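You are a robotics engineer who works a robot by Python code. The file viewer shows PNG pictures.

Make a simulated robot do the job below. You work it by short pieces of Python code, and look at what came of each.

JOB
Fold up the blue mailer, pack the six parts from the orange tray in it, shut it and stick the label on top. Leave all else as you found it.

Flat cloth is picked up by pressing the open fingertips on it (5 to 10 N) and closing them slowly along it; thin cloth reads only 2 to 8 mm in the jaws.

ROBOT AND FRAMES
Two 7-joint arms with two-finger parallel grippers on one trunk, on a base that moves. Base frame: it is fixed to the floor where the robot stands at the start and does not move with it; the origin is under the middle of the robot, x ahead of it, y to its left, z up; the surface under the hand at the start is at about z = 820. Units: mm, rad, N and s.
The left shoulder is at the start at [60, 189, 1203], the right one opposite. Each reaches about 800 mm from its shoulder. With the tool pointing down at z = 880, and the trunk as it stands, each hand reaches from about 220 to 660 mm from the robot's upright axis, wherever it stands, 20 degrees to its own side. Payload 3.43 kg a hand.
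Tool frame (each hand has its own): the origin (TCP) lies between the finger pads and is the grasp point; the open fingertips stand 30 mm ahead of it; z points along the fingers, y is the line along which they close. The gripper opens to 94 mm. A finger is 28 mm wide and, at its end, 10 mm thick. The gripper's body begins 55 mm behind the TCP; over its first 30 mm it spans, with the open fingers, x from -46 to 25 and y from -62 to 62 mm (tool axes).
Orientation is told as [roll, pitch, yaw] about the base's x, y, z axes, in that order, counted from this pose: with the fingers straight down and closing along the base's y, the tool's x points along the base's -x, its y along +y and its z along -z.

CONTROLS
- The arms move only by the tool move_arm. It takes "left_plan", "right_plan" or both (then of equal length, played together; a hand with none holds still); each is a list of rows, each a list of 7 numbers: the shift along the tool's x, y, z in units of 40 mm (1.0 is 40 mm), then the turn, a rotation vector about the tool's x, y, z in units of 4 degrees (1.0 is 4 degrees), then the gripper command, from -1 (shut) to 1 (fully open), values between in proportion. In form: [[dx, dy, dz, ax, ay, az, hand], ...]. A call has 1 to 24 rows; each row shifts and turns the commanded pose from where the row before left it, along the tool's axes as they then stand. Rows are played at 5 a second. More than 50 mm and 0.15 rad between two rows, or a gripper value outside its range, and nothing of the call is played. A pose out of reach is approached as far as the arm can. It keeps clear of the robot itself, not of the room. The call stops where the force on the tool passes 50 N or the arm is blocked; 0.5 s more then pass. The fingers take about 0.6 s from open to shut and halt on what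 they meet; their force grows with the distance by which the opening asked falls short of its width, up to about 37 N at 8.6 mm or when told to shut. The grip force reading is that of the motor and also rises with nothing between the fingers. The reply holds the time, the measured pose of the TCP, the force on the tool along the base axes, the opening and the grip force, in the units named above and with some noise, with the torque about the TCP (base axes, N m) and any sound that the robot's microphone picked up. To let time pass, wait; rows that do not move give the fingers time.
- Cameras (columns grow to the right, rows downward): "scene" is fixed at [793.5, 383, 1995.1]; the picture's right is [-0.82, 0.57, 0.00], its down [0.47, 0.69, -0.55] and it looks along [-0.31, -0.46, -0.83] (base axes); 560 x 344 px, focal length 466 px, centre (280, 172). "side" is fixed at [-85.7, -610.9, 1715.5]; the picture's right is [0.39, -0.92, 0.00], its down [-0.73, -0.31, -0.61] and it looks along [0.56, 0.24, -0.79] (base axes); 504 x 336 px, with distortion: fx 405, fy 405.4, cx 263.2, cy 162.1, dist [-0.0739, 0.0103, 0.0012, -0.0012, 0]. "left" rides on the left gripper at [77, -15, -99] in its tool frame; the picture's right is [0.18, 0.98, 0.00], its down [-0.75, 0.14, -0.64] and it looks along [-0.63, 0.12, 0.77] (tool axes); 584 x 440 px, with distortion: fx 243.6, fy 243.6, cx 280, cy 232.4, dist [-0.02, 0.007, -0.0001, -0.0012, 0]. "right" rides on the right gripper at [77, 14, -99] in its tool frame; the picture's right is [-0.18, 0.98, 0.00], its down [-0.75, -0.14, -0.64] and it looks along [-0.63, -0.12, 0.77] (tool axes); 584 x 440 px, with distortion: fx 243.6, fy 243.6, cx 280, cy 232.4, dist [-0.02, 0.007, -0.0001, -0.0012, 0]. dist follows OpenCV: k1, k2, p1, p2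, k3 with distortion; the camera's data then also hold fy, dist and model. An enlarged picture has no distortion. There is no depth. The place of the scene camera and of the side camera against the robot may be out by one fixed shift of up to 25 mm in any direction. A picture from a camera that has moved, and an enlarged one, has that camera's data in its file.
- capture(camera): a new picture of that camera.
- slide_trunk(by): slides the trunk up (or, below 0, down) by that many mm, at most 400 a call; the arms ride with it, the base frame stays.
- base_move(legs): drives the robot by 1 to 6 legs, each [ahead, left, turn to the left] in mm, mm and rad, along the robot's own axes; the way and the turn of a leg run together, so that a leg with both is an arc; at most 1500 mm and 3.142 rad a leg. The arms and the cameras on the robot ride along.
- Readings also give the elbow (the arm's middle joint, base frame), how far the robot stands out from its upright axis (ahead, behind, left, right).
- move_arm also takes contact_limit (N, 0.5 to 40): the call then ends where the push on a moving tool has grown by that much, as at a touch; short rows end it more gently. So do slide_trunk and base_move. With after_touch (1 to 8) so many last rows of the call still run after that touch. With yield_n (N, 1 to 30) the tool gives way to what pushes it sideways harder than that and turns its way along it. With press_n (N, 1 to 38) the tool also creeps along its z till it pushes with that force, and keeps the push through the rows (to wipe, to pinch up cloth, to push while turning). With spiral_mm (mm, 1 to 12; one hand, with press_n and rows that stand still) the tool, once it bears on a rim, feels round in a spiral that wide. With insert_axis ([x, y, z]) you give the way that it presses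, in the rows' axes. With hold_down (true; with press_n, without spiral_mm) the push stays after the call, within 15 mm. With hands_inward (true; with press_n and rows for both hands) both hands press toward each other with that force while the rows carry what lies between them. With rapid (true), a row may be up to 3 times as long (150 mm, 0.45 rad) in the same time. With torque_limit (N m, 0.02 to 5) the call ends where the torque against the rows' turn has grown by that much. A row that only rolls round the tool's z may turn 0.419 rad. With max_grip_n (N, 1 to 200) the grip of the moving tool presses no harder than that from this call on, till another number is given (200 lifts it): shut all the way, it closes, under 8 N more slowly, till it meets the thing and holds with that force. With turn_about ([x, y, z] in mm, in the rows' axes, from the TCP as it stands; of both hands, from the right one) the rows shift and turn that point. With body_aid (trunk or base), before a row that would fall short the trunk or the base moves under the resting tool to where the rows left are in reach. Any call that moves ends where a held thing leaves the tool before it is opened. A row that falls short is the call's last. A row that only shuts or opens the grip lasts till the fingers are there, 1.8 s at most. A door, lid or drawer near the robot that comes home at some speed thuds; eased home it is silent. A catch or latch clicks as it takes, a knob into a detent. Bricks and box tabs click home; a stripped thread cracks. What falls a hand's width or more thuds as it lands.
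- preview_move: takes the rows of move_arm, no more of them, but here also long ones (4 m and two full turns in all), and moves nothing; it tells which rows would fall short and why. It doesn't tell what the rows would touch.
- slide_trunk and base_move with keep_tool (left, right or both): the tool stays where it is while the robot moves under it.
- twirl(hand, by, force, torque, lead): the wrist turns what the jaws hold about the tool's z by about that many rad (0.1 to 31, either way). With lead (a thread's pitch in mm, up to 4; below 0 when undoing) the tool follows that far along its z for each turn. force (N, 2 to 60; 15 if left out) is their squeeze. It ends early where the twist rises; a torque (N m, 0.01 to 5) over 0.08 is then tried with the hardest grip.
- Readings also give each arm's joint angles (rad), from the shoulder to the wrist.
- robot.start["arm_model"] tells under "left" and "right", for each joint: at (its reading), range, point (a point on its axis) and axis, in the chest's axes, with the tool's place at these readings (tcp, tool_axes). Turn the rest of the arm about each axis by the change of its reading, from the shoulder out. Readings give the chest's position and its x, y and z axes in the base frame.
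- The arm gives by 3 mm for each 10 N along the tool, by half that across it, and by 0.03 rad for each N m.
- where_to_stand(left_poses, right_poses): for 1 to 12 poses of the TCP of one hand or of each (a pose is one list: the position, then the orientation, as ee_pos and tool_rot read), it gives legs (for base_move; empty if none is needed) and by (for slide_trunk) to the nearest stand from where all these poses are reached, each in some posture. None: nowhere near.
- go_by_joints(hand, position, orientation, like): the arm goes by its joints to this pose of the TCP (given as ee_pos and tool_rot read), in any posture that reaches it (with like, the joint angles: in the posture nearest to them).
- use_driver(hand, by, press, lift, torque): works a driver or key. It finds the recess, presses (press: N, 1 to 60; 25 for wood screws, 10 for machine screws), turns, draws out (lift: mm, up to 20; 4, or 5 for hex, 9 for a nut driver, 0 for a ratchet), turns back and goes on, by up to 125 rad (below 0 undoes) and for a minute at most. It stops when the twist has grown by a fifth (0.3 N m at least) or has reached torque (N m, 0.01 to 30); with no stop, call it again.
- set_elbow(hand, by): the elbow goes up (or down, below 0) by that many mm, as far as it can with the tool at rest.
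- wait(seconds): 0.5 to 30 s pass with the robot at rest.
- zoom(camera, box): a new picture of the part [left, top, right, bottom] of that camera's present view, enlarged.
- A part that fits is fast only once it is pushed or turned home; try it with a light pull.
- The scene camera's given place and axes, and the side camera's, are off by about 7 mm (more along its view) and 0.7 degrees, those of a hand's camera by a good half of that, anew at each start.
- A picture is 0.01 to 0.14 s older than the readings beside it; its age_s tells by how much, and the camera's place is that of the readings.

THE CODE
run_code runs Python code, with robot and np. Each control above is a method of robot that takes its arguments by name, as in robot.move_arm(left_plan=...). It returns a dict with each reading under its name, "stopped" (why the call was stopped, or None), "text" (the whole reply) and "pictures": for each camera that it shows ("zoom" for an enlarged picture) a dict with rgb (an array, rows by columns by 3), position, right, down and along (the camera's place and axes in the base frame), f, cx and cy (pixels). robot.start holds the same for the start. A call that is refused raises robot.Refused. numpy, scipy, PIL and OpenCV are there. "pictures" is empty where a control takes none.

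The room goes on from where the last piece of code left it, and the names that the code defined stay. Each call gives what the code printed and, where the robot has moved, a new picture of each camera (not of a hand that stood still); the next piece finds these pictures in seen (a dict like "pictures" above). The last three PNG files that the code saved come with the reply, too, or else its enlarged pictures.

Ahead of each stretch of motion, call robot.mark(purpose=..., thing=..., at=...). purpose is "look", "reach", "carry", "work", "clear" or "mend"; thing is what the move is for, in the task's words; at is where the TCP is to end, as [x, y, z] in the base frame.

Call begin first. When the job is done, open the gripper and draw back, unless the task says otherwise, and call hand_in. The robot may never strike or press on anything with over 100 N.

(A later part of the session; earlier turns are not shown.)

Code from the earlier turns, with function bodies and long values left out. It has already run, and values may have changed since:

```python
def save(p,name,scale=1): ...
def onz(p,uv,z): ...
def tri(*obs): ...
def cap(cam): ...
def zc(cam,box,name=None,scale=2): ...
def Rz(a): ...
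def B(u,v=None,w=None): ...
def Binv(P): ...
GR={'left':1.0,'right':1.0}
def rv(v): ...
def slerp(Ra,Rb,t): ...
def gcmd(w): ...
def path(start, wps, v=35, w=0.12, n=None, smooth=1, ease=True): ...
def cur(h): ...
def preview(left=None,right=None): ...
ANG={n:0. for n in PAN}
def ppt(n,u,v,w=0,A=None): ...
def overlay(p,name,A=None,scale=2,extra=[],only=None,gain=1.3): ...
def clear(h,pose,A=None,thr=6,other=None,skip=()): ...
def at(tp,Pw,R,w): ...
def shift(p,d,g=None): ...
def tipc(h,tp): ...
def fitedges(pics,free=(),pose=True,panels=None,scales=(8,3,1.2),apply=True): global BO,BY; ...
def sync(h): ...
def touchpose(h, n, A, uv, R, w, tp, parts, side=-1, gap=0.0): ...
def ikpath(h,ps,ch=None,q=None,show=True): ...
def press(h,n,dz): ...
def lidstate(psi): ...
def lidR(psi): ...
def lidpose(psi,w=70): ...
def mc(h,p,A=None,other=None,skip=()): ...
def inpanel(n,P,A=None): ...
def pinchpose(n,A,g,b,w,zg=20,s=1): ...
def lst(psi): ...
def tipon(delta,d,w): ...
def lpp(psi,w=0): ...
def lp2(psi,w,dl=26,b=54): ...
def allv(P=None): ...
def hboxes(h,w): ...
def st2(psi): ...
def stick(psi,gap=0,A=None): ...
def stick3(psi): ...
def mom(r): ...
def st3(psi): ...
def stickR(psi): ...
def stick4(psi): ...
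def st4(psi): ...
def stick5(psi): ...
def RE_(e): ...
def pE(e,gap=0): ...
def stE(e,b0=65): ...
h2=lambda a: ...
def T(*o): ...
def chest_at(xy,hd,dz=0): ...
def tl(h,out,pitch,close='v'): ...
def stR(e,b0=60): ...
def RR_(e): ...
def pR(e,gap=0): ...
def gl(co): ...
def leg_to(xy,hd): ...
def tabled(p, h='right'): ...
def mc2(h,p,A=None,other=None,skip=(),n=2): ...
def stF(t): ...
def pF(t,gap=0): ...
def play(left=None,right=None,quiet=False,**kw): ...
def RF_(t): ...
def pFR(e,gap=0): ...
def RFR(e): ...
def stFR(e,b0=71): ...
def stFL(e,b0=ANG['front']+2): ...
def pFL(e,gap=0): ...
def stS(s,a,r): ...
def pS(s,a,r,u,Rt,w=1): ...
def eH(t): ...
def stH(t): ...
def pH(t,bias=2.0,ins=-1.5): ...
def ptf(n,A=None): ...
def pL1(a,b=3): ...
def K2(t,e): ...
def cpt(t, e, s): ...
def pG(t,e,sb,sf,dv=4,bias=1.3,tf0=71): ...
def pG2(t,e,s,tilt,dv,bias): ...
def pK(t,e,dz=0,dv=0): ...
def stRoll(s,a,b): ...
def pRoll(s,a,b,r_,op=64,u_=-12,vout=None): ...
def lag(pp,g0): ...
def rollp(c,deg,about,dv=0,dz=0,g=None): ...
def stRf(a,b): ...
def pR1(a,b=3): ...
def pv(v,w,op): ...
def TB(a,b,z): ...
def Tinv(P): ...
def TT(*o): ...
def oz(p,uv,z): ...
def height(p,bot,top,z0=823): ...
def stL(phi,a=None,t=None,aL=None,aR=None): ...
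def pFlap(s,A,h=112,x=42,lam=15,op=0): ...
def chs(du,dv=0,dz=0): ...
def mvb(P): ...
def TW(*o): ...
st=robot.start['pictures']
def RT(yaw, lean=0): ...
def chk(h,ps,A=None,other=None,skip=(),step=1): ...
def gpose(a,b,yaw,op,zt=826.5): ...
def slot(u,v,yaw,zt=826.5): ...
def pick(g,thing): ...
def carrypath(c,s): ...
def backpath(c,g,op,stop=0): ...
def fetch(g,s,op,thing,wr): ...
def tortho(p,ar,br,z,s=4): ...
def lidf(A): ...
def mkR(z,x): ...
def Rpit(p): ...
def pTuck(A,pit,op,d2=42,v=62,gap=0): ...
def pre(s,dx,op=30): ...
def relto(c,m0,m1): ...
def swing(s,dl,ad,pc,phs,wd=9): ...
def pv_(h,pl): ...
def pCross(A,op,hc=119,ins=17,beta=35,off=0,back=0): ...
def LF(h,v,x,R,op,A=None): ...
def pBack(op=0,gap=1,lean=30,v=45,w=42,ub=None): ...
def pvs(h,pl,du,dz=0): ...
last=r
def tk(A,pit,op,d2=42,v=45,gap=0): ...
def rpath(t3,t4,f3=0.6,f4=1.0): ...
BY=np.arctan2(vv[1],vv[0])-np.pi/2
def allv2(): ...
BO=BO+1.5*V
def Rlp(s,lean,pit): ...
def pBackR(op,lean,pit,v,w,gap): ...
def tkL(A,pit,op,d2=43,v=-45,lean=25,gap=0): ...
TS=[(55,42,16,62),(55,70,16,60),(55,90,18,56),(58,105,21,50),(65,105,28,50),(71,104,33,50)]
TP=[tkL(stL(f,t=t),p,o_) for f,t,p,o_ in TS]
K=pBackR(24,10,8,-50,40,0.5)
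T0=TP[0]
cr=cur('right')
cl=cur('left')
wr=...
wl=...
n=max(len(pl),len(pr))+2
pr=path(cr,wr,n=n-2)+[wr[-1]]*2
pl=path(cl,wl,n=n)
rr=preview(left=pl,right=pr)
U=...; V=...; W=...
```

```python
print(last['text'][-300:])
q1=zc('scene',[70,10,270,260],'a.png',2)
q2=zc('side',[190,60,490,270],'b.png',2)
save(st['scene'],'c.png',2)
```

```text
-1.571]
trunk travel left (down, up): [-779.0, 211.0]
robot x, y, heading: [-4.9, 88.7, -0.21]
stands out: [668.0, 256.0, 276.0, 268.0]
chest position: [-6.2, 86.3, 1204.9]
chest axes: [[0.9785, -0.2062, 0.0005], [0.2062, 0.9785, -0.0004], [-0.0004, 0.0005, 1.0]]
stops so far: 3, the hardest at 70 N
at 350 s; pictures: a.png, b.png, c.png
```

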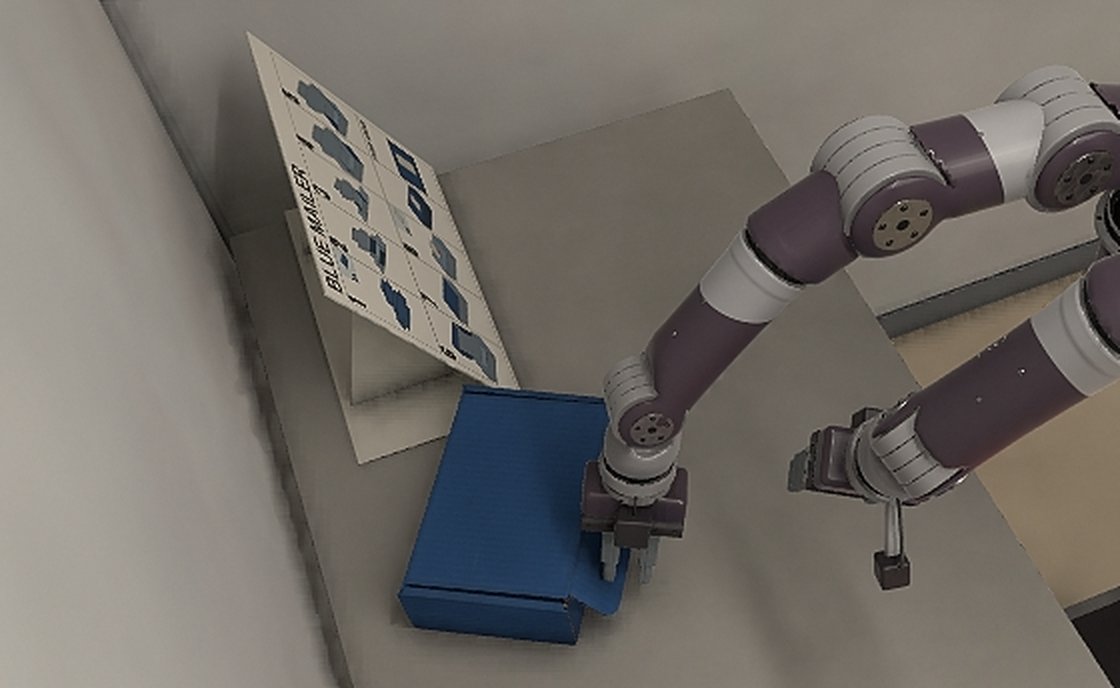

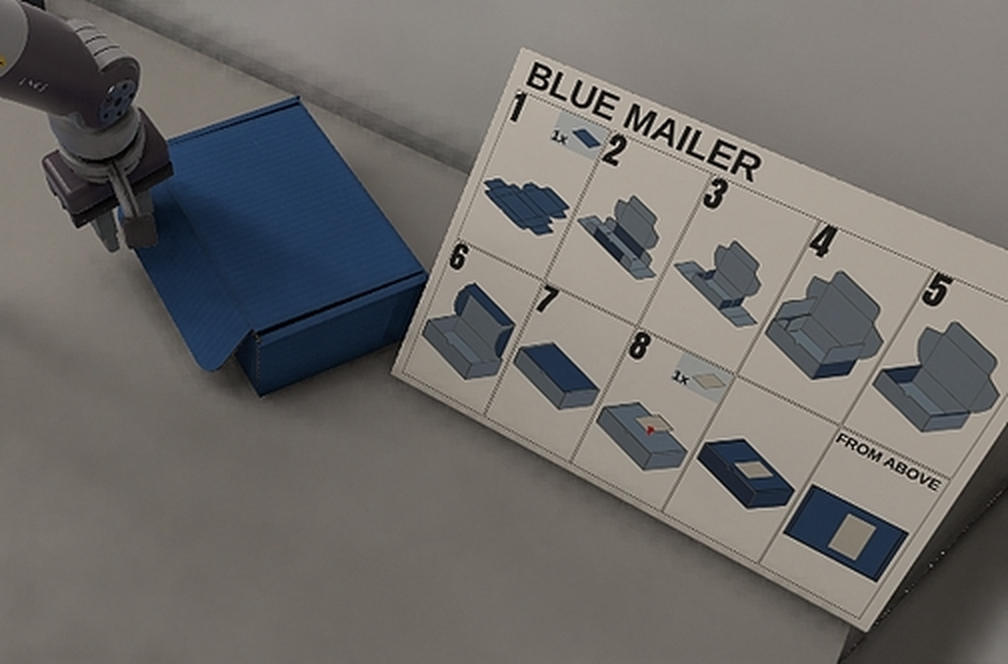

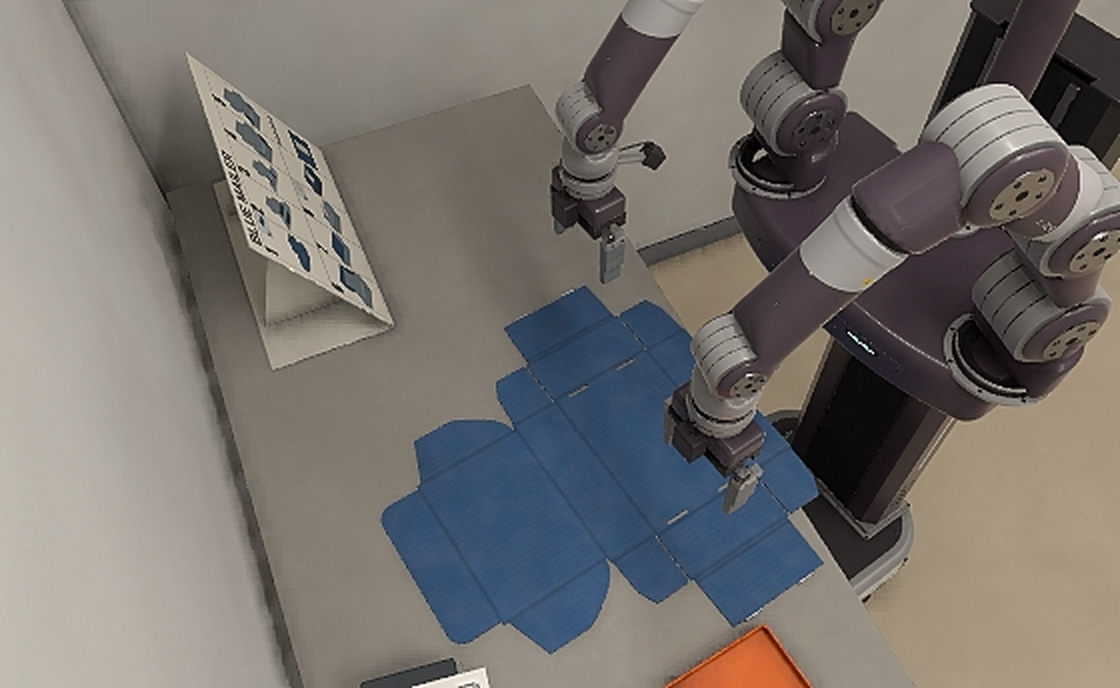

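```python
sc=cap('scene'); sd=cap('side')
def T2(*o): P,e=tri(*[(p,np.array(uv)/2) for p,uv in o]); return P.round(1),np.round(e,1)
print('TL start',T2((sc,(247,245)),(sd,(671,142))),'now',T2((q1,(325,294)),(q2,(522,47))))
print('BL start',onz(sd,np.array([592,352])/2,822),'now',onz(q2,np.array([391,375])/2,822))
print('BR start',onz(sd,np.array([893,512])/2,822),'now',onz(q2,np.array([865,633])/2,822))
print('base back-left start',onz(sc,np.array([273,369])/2,822),'now',onz(q1,np.array([359,464])/2,822))
a=onz(q1,np.array([398,595])/2,896); b=onz(q2,np.array([427,275])/2,896); print(a,b,np.linalg.norm(a-b))
vv=(a-b)/np.linalg.norm(a-b); BY=np.arctan2(vv[1],vv[0])-np.pi/2; U,V,W=Rz(BY).T
BO=(a+b)/2-83*U; BO[2]=822.1
ANG.update(front=88,back=90,lid=89,tuck=30,dustL=87,dustR=87,pitch=0)
ps=allv2()
A=fitedges(ps,free=('lid','tuck'),scales=(5,3))
A=fitedges(ps,free=('front','back','lid','tuck'),scales=(2.5,1.2))
U,V,W=Rz(BY).T
overlay(ps[0],'a.png'); overlay(ps[1],'b.png'); overlay(ps[3],'c.png')
print(tipc('right',(0,-17,30)),tipc('right',(0,17,30)))
```

```text
TL start (array([ 696.5, -472.4, 1085.9]), array([2.4, 2.4])) now (array([ 701.1, -501.6, 1085.2]), array([0.1, 0.1]))
BL start [ 553.2  -442.69  822.  ] now [ 554.99 -472.3   822.  ]
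BR start [ 474.63 -858.06  822.  ] now [ 470.49 -883.01  822.  ]
base back-left start [ 735.41 -481.25  822.  ] now [ 741.41 -511.3   822.  ]
[ 777.78 -292.46  896.  ] [ 613.82 -476.91  896.  ] 246.78737554577575
fit [ 635.36 -335.98  822.1 ] -41.42 {'lid': np.float64(89.9), 'tuck': np.float64(45.3)} inliers 552 of 1947
fit [ 633.71 -335.01  822.1 ] -41.35 {'front': np.float64(90.6), 'back': np.float64(88.5), 'lid': np.float64(91.6), 'tuck': np.float64(45.4)} inliers 330 of 1935
[-109.73   65.57   47.61] [-143.12   61.82   42.43]
at 350 s; pictures: a.png, b.png, c.png
```

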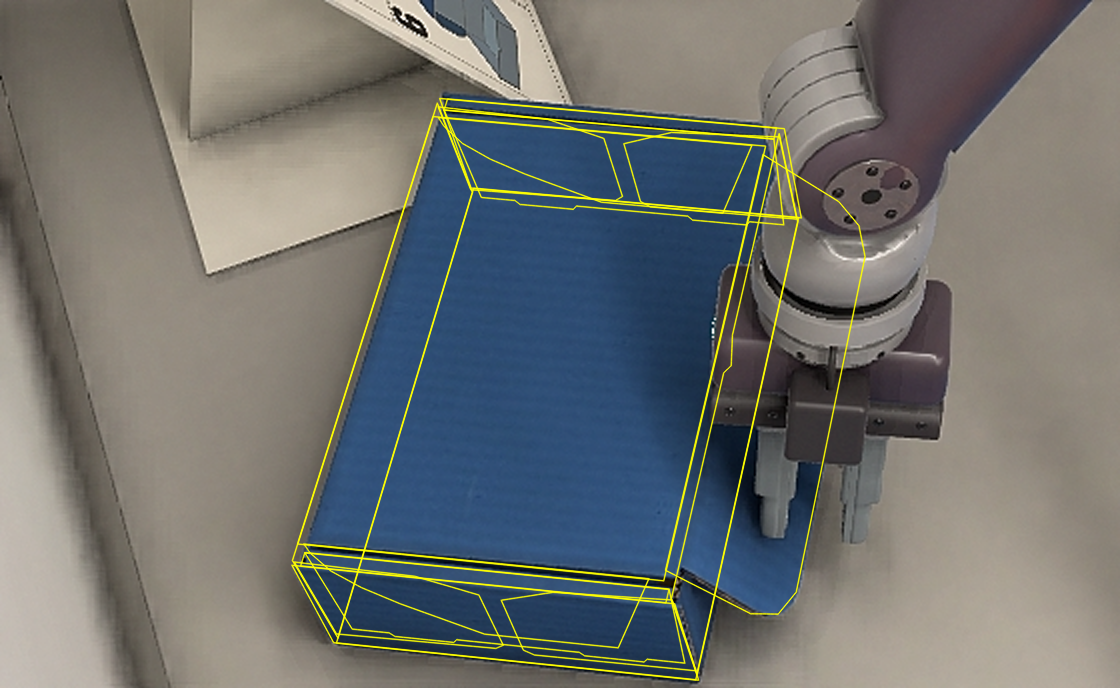

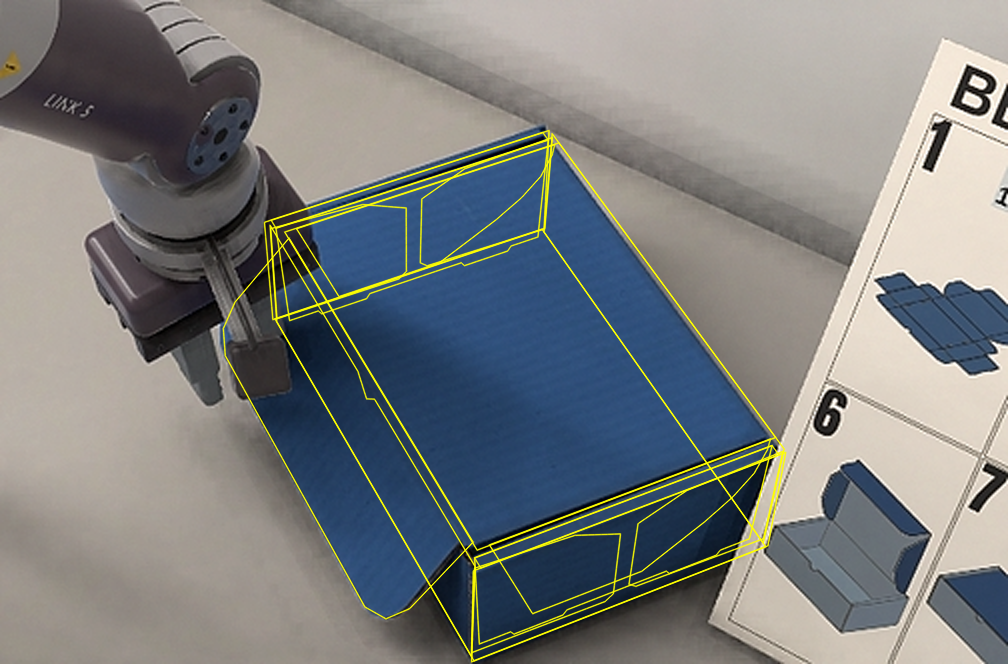

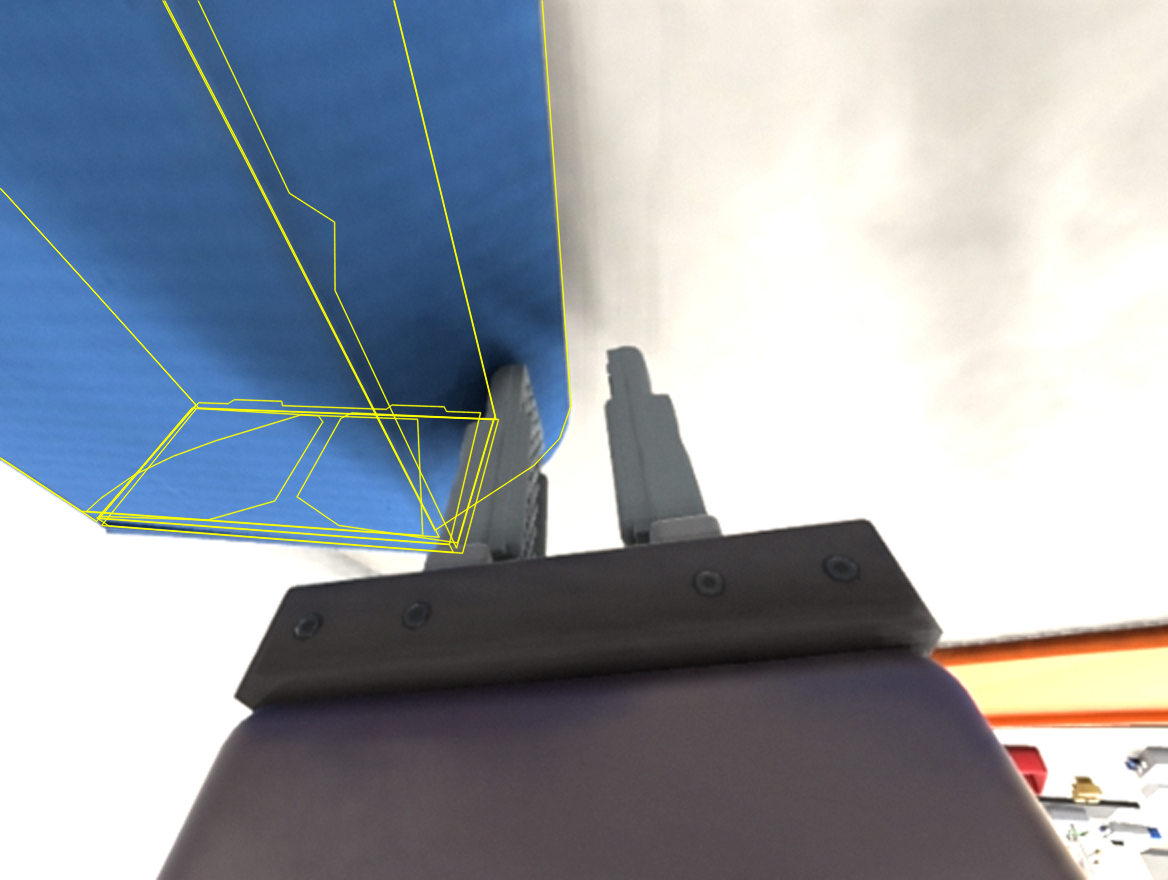

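```python
c=cur('right'); nn=(W-U)/np.sqrt(2)
rows=[shift(c,3*W),shift(c,7*W-1*U),shift(c,7*W+6*nn),shift(c,7*W+15*nn),shift(c,7*W+25*nn),shift(c,7*W+30*nn)]
robot.mark(purpose='mend',thing='blue mailer: finger off its tuck flap',at=[float(a) for a in rows[-1][0]])
r=play(right=rows+[rows[-1]]*2)
ps=allv2()
A=fitedges(ps,free=('lid','tuck'),scales=(8,3))
A=fitedges(ps,free=('front','back','lid','tuck'),scales=(2.5,1.2))
U,V,W=Rz(BY).T
overlay(ps[0],'a.png'); overlay(ps[1],'b.png'); overlay(ps[3],'c.png')
```

```text
t 352.4 stopped: None {'left_mean force': [0.49, -0.11, 0.11], 'right_mean force': [-0.26, 0.14, 0.08], "right joints allow a turn about the tool's z of": [4.189, -1.571], 'stops so far': '3, the hardest at 70 N'}
  right P [ 555.5 -189.8  919. ] cmd-P [ 0.03 -3.08  0.57] dR 0.1 F [0.0, -0.8, 0.6] T [0.0, -0.01, -0.05] w 23.9 0.0 q [-0.03  1.1   0.11  1.22  0.2   0.52 -1.32]
fit [ 629.83 -329.65  822.1 ] -41.95 {'lid': np.float64(86.7), 'tuck': np.float64(23.7)} inliers 537 of 1948
fit [ 629.83 -329.65  822.1 ] -41.95 {'front': np.float64(90.6), 'back': np.float64(88.5), 'lid': np.float64(86.7), 'tuck': np.float64(23.7)} inliers 297 of 1869
at 352 s; pictures: scene, right, side, a.png, b.png, c.png
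```

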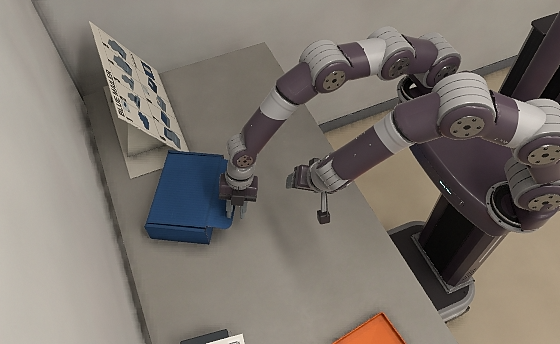

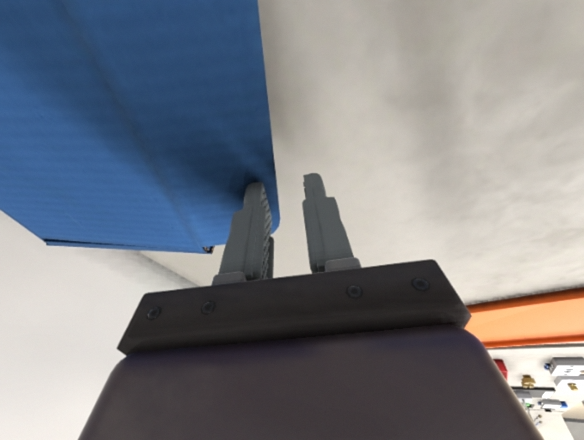

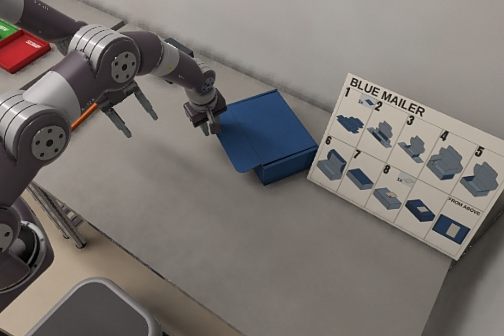

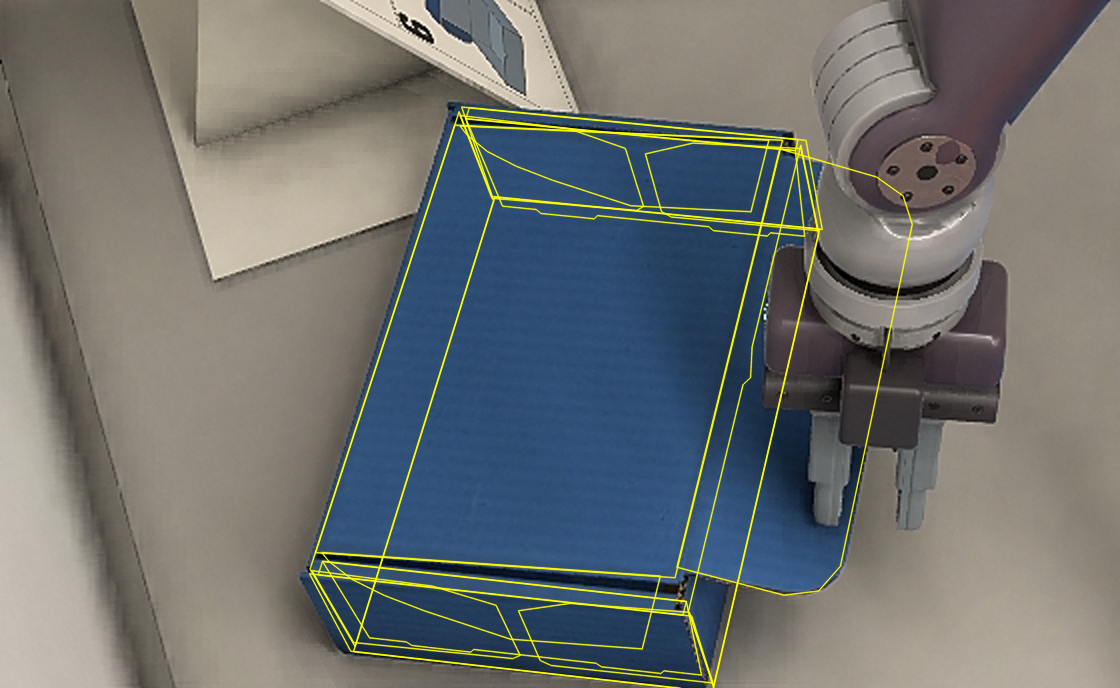

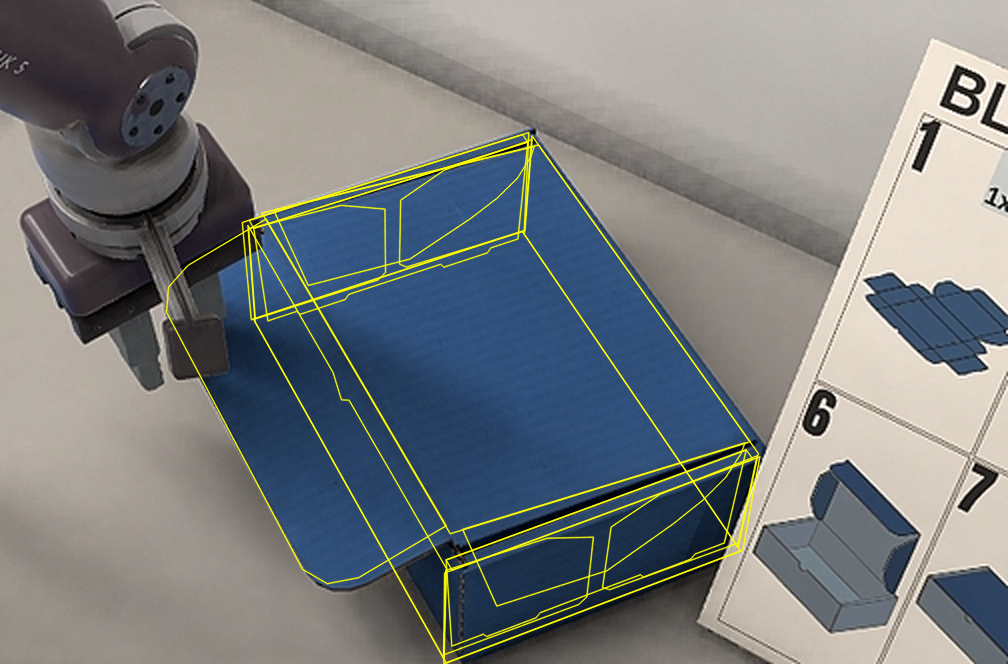

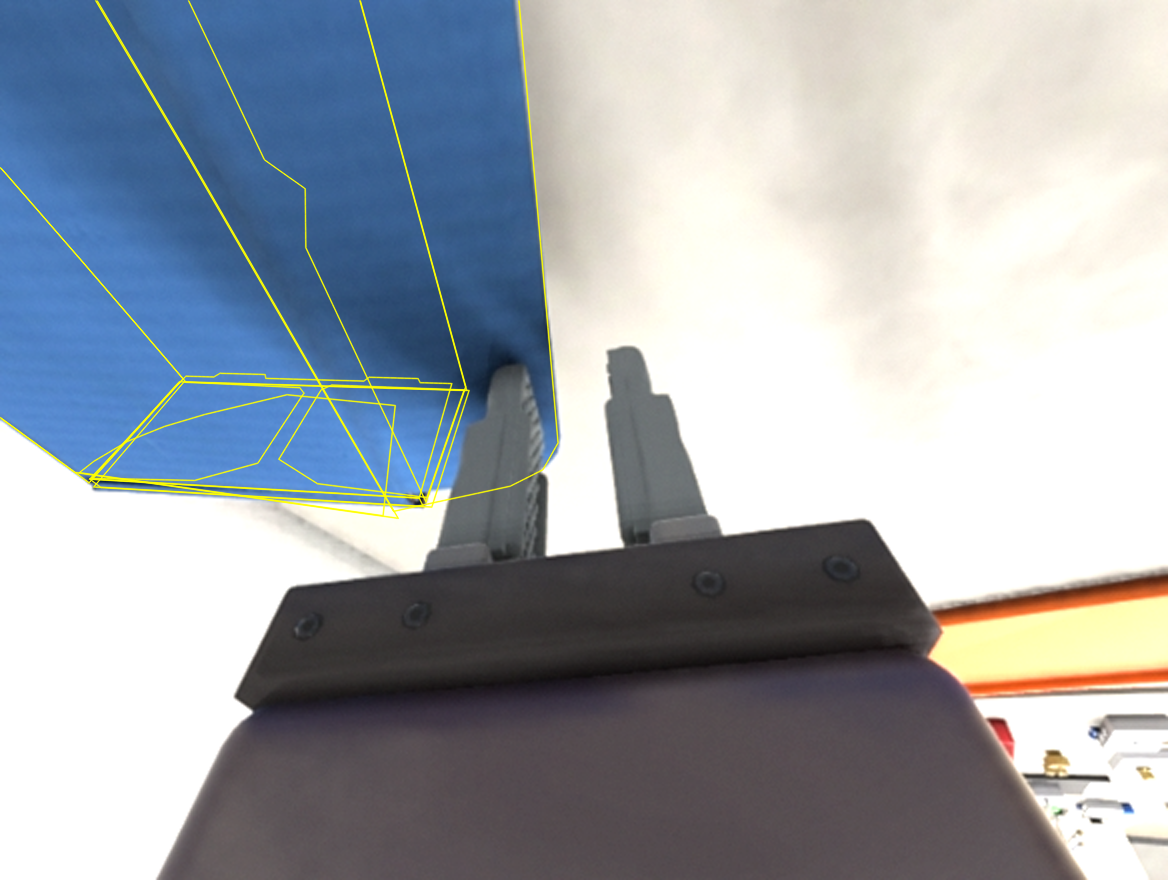

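```python
BO=np.array([633.7,-335.5,822.1]); BY=np.radians(-41.2); ANG.update(front=89,back=90,lid=88,tuck=21)
A=fitedges(ps,free=('back','front','lid','tuck'),scales=(2,1.2)); U,V,W=Rz(BY).T
overlay(ps[0],'a.png'); overlay(ps[1],'b.png')
def pSide(A,op,x=44.5,ins=14,off=0):
    P=ppt('tuck',313.47+x,-(109.4-ins),-0.75-off,A); e=ppt('tuck',314.47,0,0,A)-ppt('tuck',313.47,0,0,A)
    return at((0,0,30),P,mkR(V.copy(),-e),op)
G=pSide(stL(83,t=32),62); print(Binv(G[0]),mc2('right',G,n=5))
cr=cur('right')
def spath(pit,az,f):
    zz=Rz(np.radians(az))@np.array([np.sin(np.radians(pit)),0,-np.cos(np.radians(pit))])
    ax=np.cross(cr[1][:,2],zz); R2=rv(ax/np.linalg.norm(ax)*np.arccos(cr[1][:,2]@zz))@cr[1]
    wr=[(cr[0]+26*W-26*U,slerp(cr[1],R2,0.2),cr[2]),(B(-205,-10,150),R2,gcmd(35)),(B(-190,-125,125),slerp(R2,G[1],f),gcmd(55)),(G[0]-48*V+8*W,G[1],G[2])]
    return path(cr,wr,v=32,w=0.135)
p_=spath(52,-15,0.65); print(len(p_)); chk('right',p_,other=cur('left'))
for pit in (45,52,60):
    print(pit,[(az,pv_('right',spath(pit,az,0.65))[:5]) for az in (-40,-30,-25,-20,-15,-10)])
print(pv_('right',p_))
```

```text
fit [ 634.58 -333.79  822.1 ] -41.0 {'back': np.float64(92.0), 'front': np.float64(83.4), 'lid': np.float64(84.8), 'tuck': np.float64(20.4)} inliers 362 of 1871
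[-119.13 -125.4    72.68] F+/front 1 F+/earFR 1 f+/earFR 3 f+/front 3 F+/outR 4
19
right clearances {'hands': (4.0, 2)}
45 [(-40, 'right'), (-30, 'right'), (-25, 'right'), (-20, 'every'), (-15, 'every'), (-10, 'right')]
52 [(-40, 'right'), (-30, 'right'), (-25, 'right'), (-20, 'every'), (-15, 'every'), (-10, 'right')]
60 [(-40, 'right'), (-30, 'right'), (-25, 'right'), (-20, 'every'), (-15, 'every'), (-10, 'right')]
every row is in reach
at 352 s; pictures: scene, side, a.png, b.png
```

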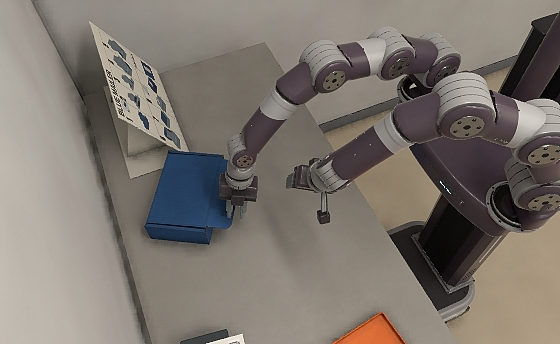

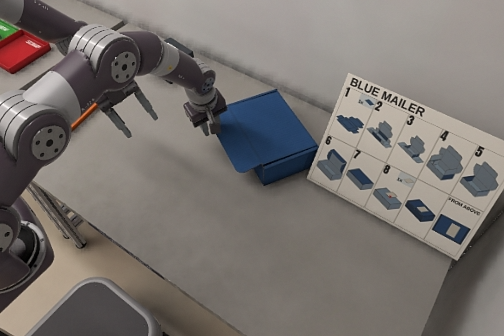

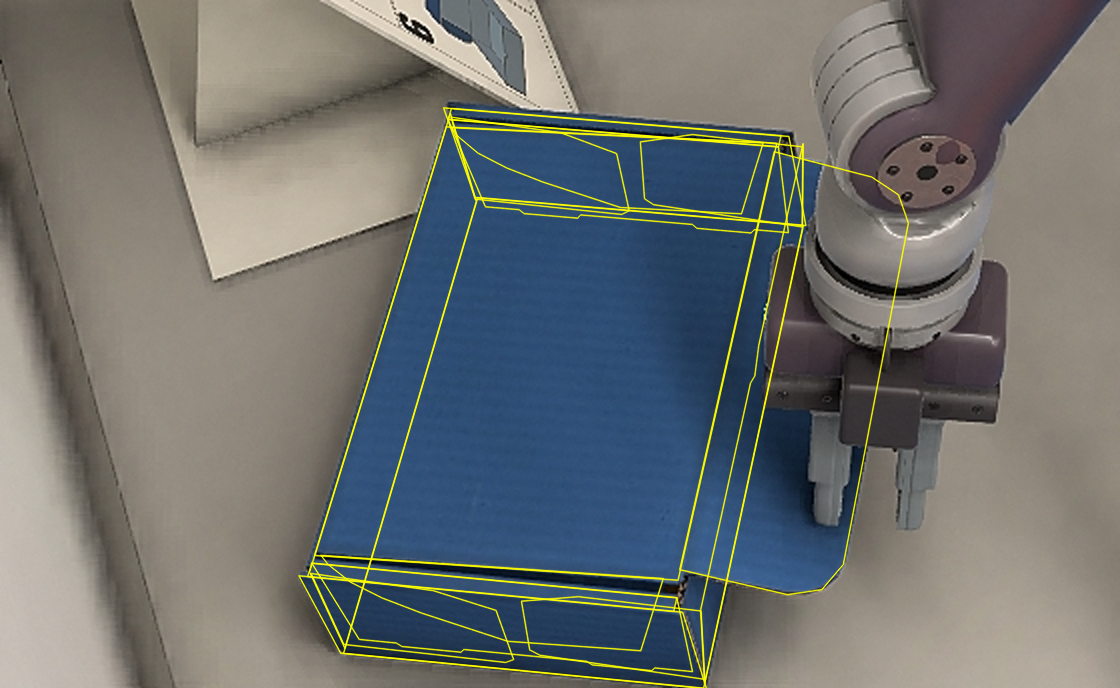

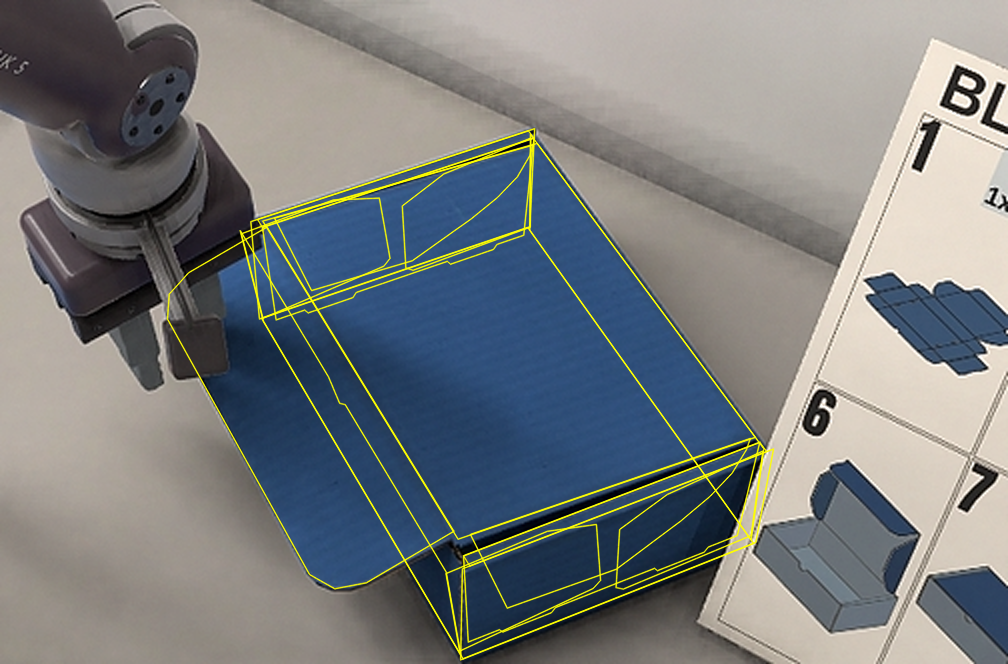

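```python
ANG.update(front=89)
G=pSide(ANG,46,off=8); print(Binv(G[0]),mc2('right',G,n=5))
cr=cur('right'); cl=cur('left')
print([(az,pv_('right',spath(52,az,0.65))[:5]) for az in (-22,-20,-18,-16,-14,-12)])
p_=[cr]*2+spath(52,-17.5,0.65)
Lw=(np.array([440,130,1050.]),Rz(np.radians(15))@cl[1],gcmd(20))
pl=path(cl,[Lw],v=34); pl=pl+[pl[-1]]*(len(p_)-len(pl))
print([mc2('right',p,None,q,n=1) for p,q in zip(p_,pl)])
rr=preview(left=pl,right=p_)
```

```text
[-124.61 -125.4    75.54] f+/tuck 15 F+/outR 17 F+/front 18 F+/earFR 18 F+/tuck 19
[(-22, 'right'), (-20, 'every'), (-18, 'every'), (-16, 'every'), (-14, 'every'), (-12, 'every')]
['f-/tuck 2', 'f-/tuck 2', 'f-/tuck 18', 'table 86', 'table 93', 'table 98', 'table 103', 'table 106', 'table 106', 'table 103', 'table 99', 'table 96', 'table 93', 'table 91', 'table 88', 'table 83', 'f+/tuck 24', 'f+/tuck 19', 'f+/tuck 21', 'f+/tuck 28', 'f+/outR 26']
every row is in reach
at 352 s; pictures: scene, side
```

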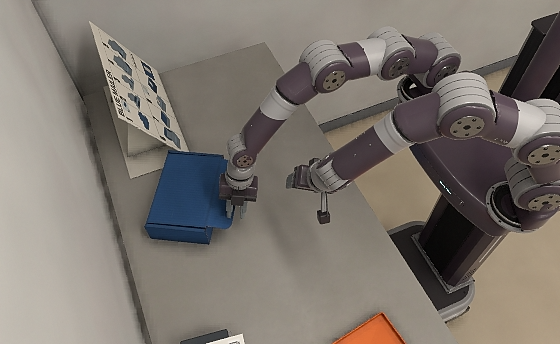

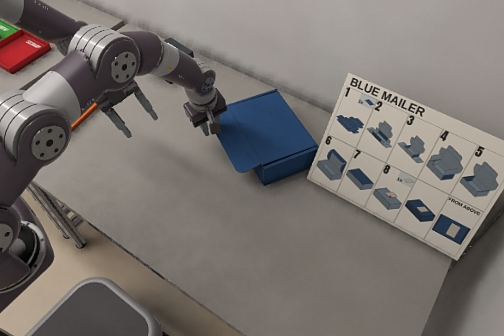

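```python
robot.mark(purpose='mend',thing='blue mailer: pinch its tuck flap from the side',at=[float(a) for a in G[0]])
r=play(left=pl[:13],right=p_[:13])
ps=allv2()
A=fitedges(ps,free=('lid','tuck'),scales=(6,3,1.2)); U,V,W=Rz(BY).T
overlay(ps[0],'a.png'); overlay(ps[1],'b.png'); overlay(ps[3],'c.png')
```

```text
t 356.6 stopped: None {"left joints allow a turn about the tool's z of": [3.665, -2.793], "right joints allow a turn about the tool's z of": [4.363, -1.745], 'stops so far': '3, the hardest at 70 N'}
  left P [ 437.8  130.9 1043.5] cmd-P [ 2.2 -0.9  6.5] dR 0.4 F [-0.5, 0.3, 0.9] T [0.02, -0.02, 0.03] w 19.5 0.2 q [ 0.12  0.15  0.69  1.8  -2.13 -0.59  0.36]
  right P [ 434.7 -260.4  956. ] cmd-P [-0.08 -4.73  1.02] dR 0.4 F [-0.3, 0.5, -0.7] T [0.0, -0.01, 0.06] w 46.8 0.0 q [ 0.45  0.55  1.12  1.42 -0.8  -1.22 -1.35]
fit [ 635.31 -334.15  822.1 ] -40.88 {'lid': np.float64(86.2), 'tuck': np.float64(11.7)} inliers 372 of 1908
at 357 s; pictures: scene, right, left, side, a.png, b.png, c.png
```

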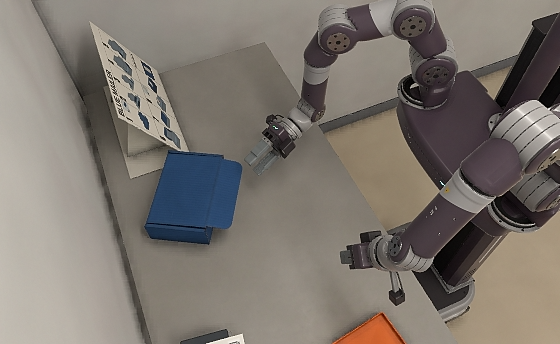

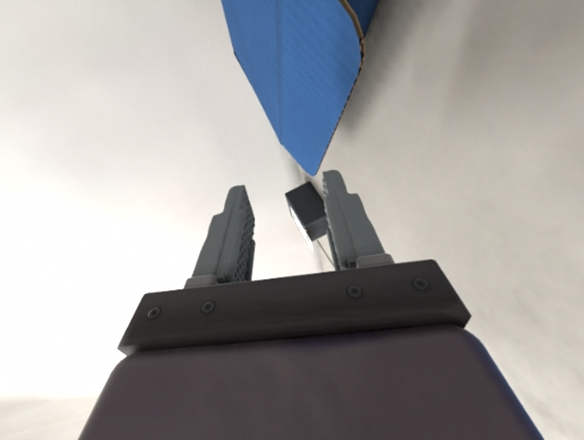

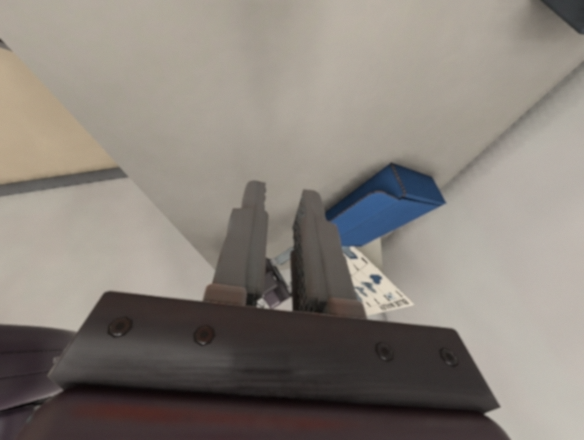

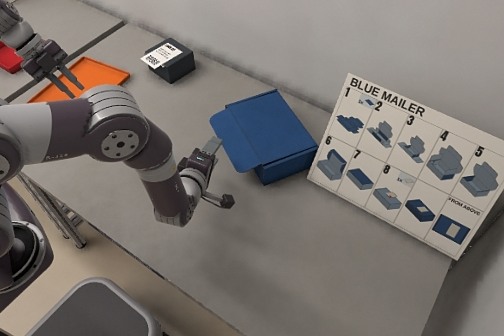

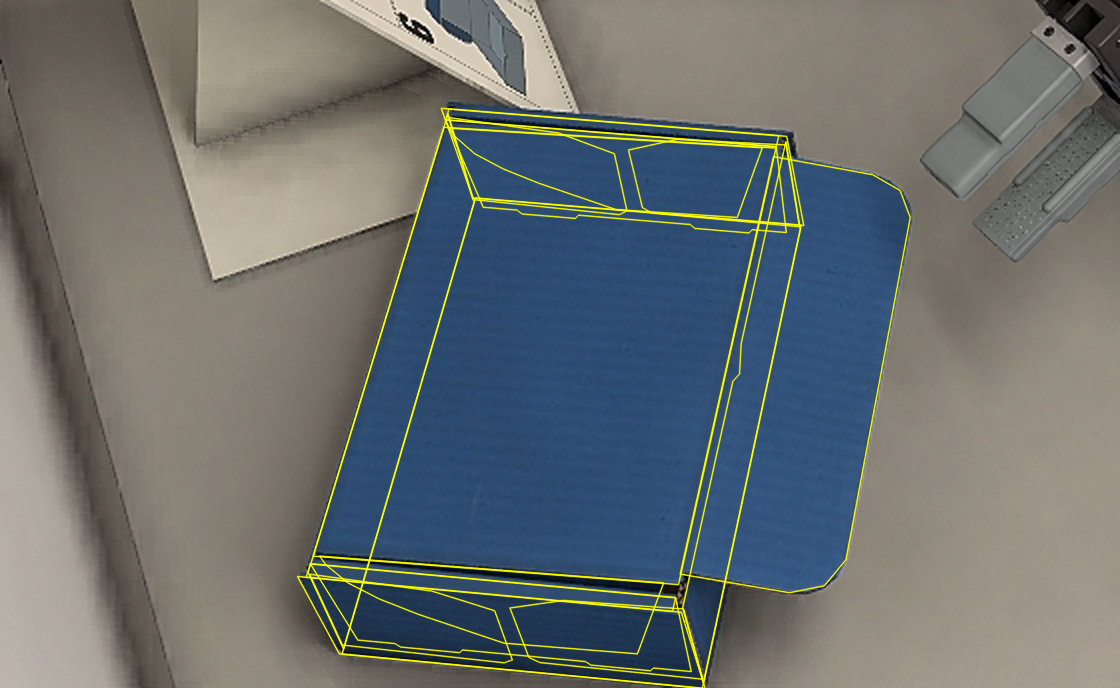

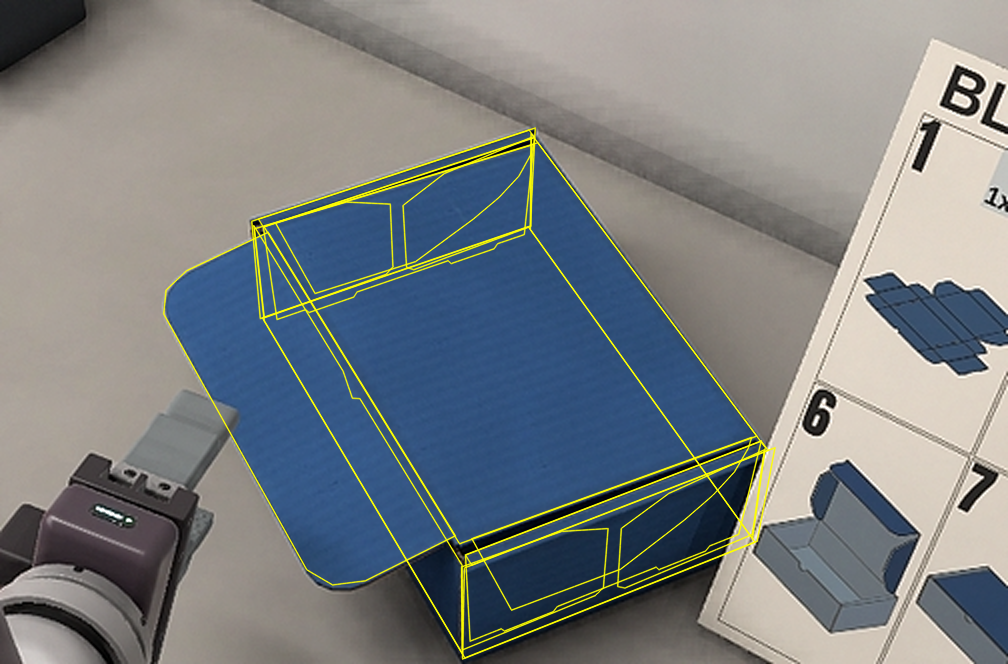

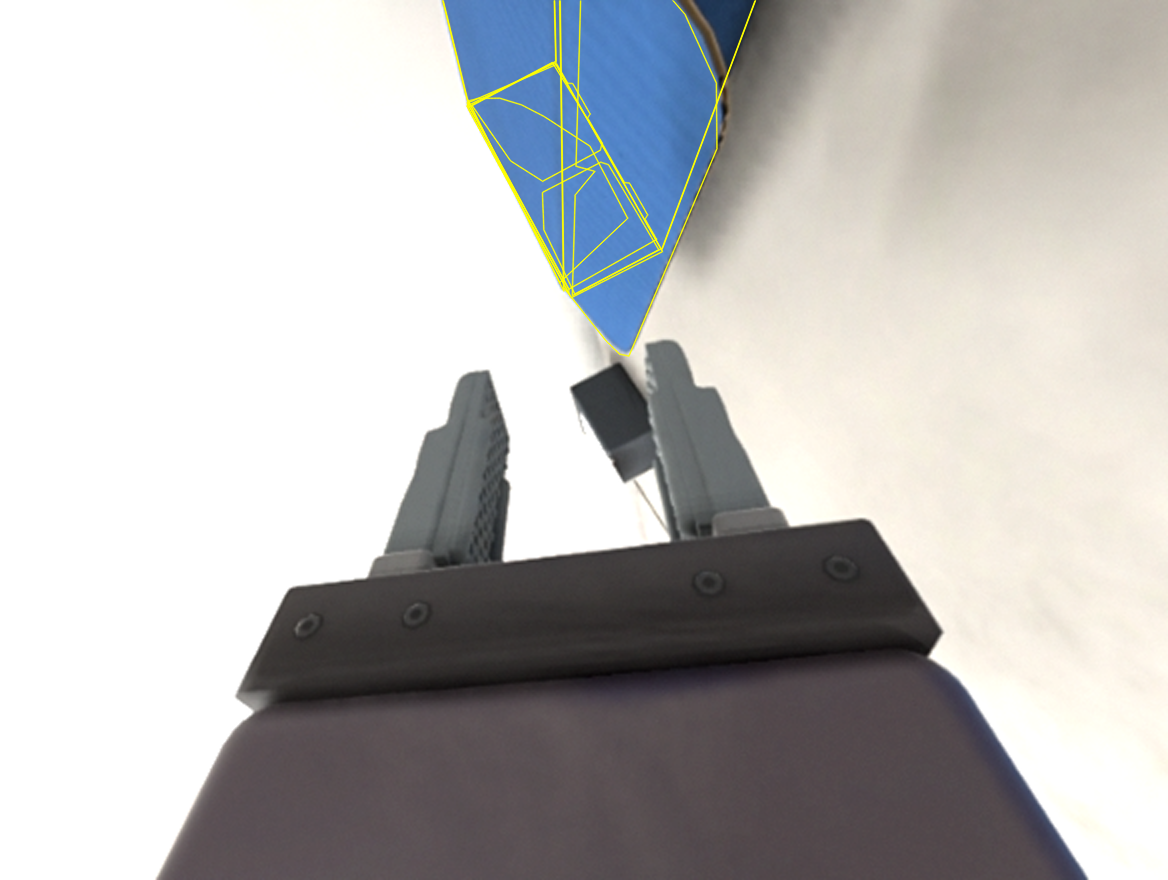

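```python
sync('left'); sync('right')
G=pSide(ANG,40,off=3); cr=cur('right')
wr=[(B(-195,-160,110),slerp(cr[1],G[1],0.65),gcmd(42)),(G[0]-46*V,G[1],G[2])]
p_=path(cr,wr,v=28,w=0.13); print([mc2('right',p,n=1) for p in p_]); print(mc2('right',G,n=5))
rr=preview(right=p_+[G])
if 'every row' in rr['text']:
    r=play(right=p_)
    ps=allv2()
    A=fitedges(ps,free=('lid','tuck','back'),scales=(3,1.2)); U,V,W=Rz(BY).T
    overlay(ps[1],'b.png'); overlay(ps[3],'c.png')
```

```text
['table 90', 'table 88', 'table 84', 'table 77', 'table 70', 'table 57', 'table 42', 'table 29', 'table 20']
f+/tuck 17 table 20 F+/tuck 20 F+/outR 22 F+/front 22
every row is in reach
t 359.6 stopped: None {"right joints allow a turn about the tool's z of": [0.0, 0.0], 'stops so far': '3, the hardest at 70 N'}
  right P [ 426.4 -381.5  894.6] cmd-P [ 2.77 -0.9  -0.01] dR 0.3 F [0.2, 0.5, -0.2] T [-0.03, -0.01, 0.01] w 41.0 0.1 q [ 0.78  2.   -0.03  0.31 -1.75 -1.78 -0.9 ]
fit [ 634.84 -332.67  822.1 ] -40.55 {'lid': np.float64(88.0), 'tuck': np.float64(10.3), 'back': np.float64(90.6)} inliers 407 of 1939
at 360 s; pictures: scene, right, side, b.png, c.png
```

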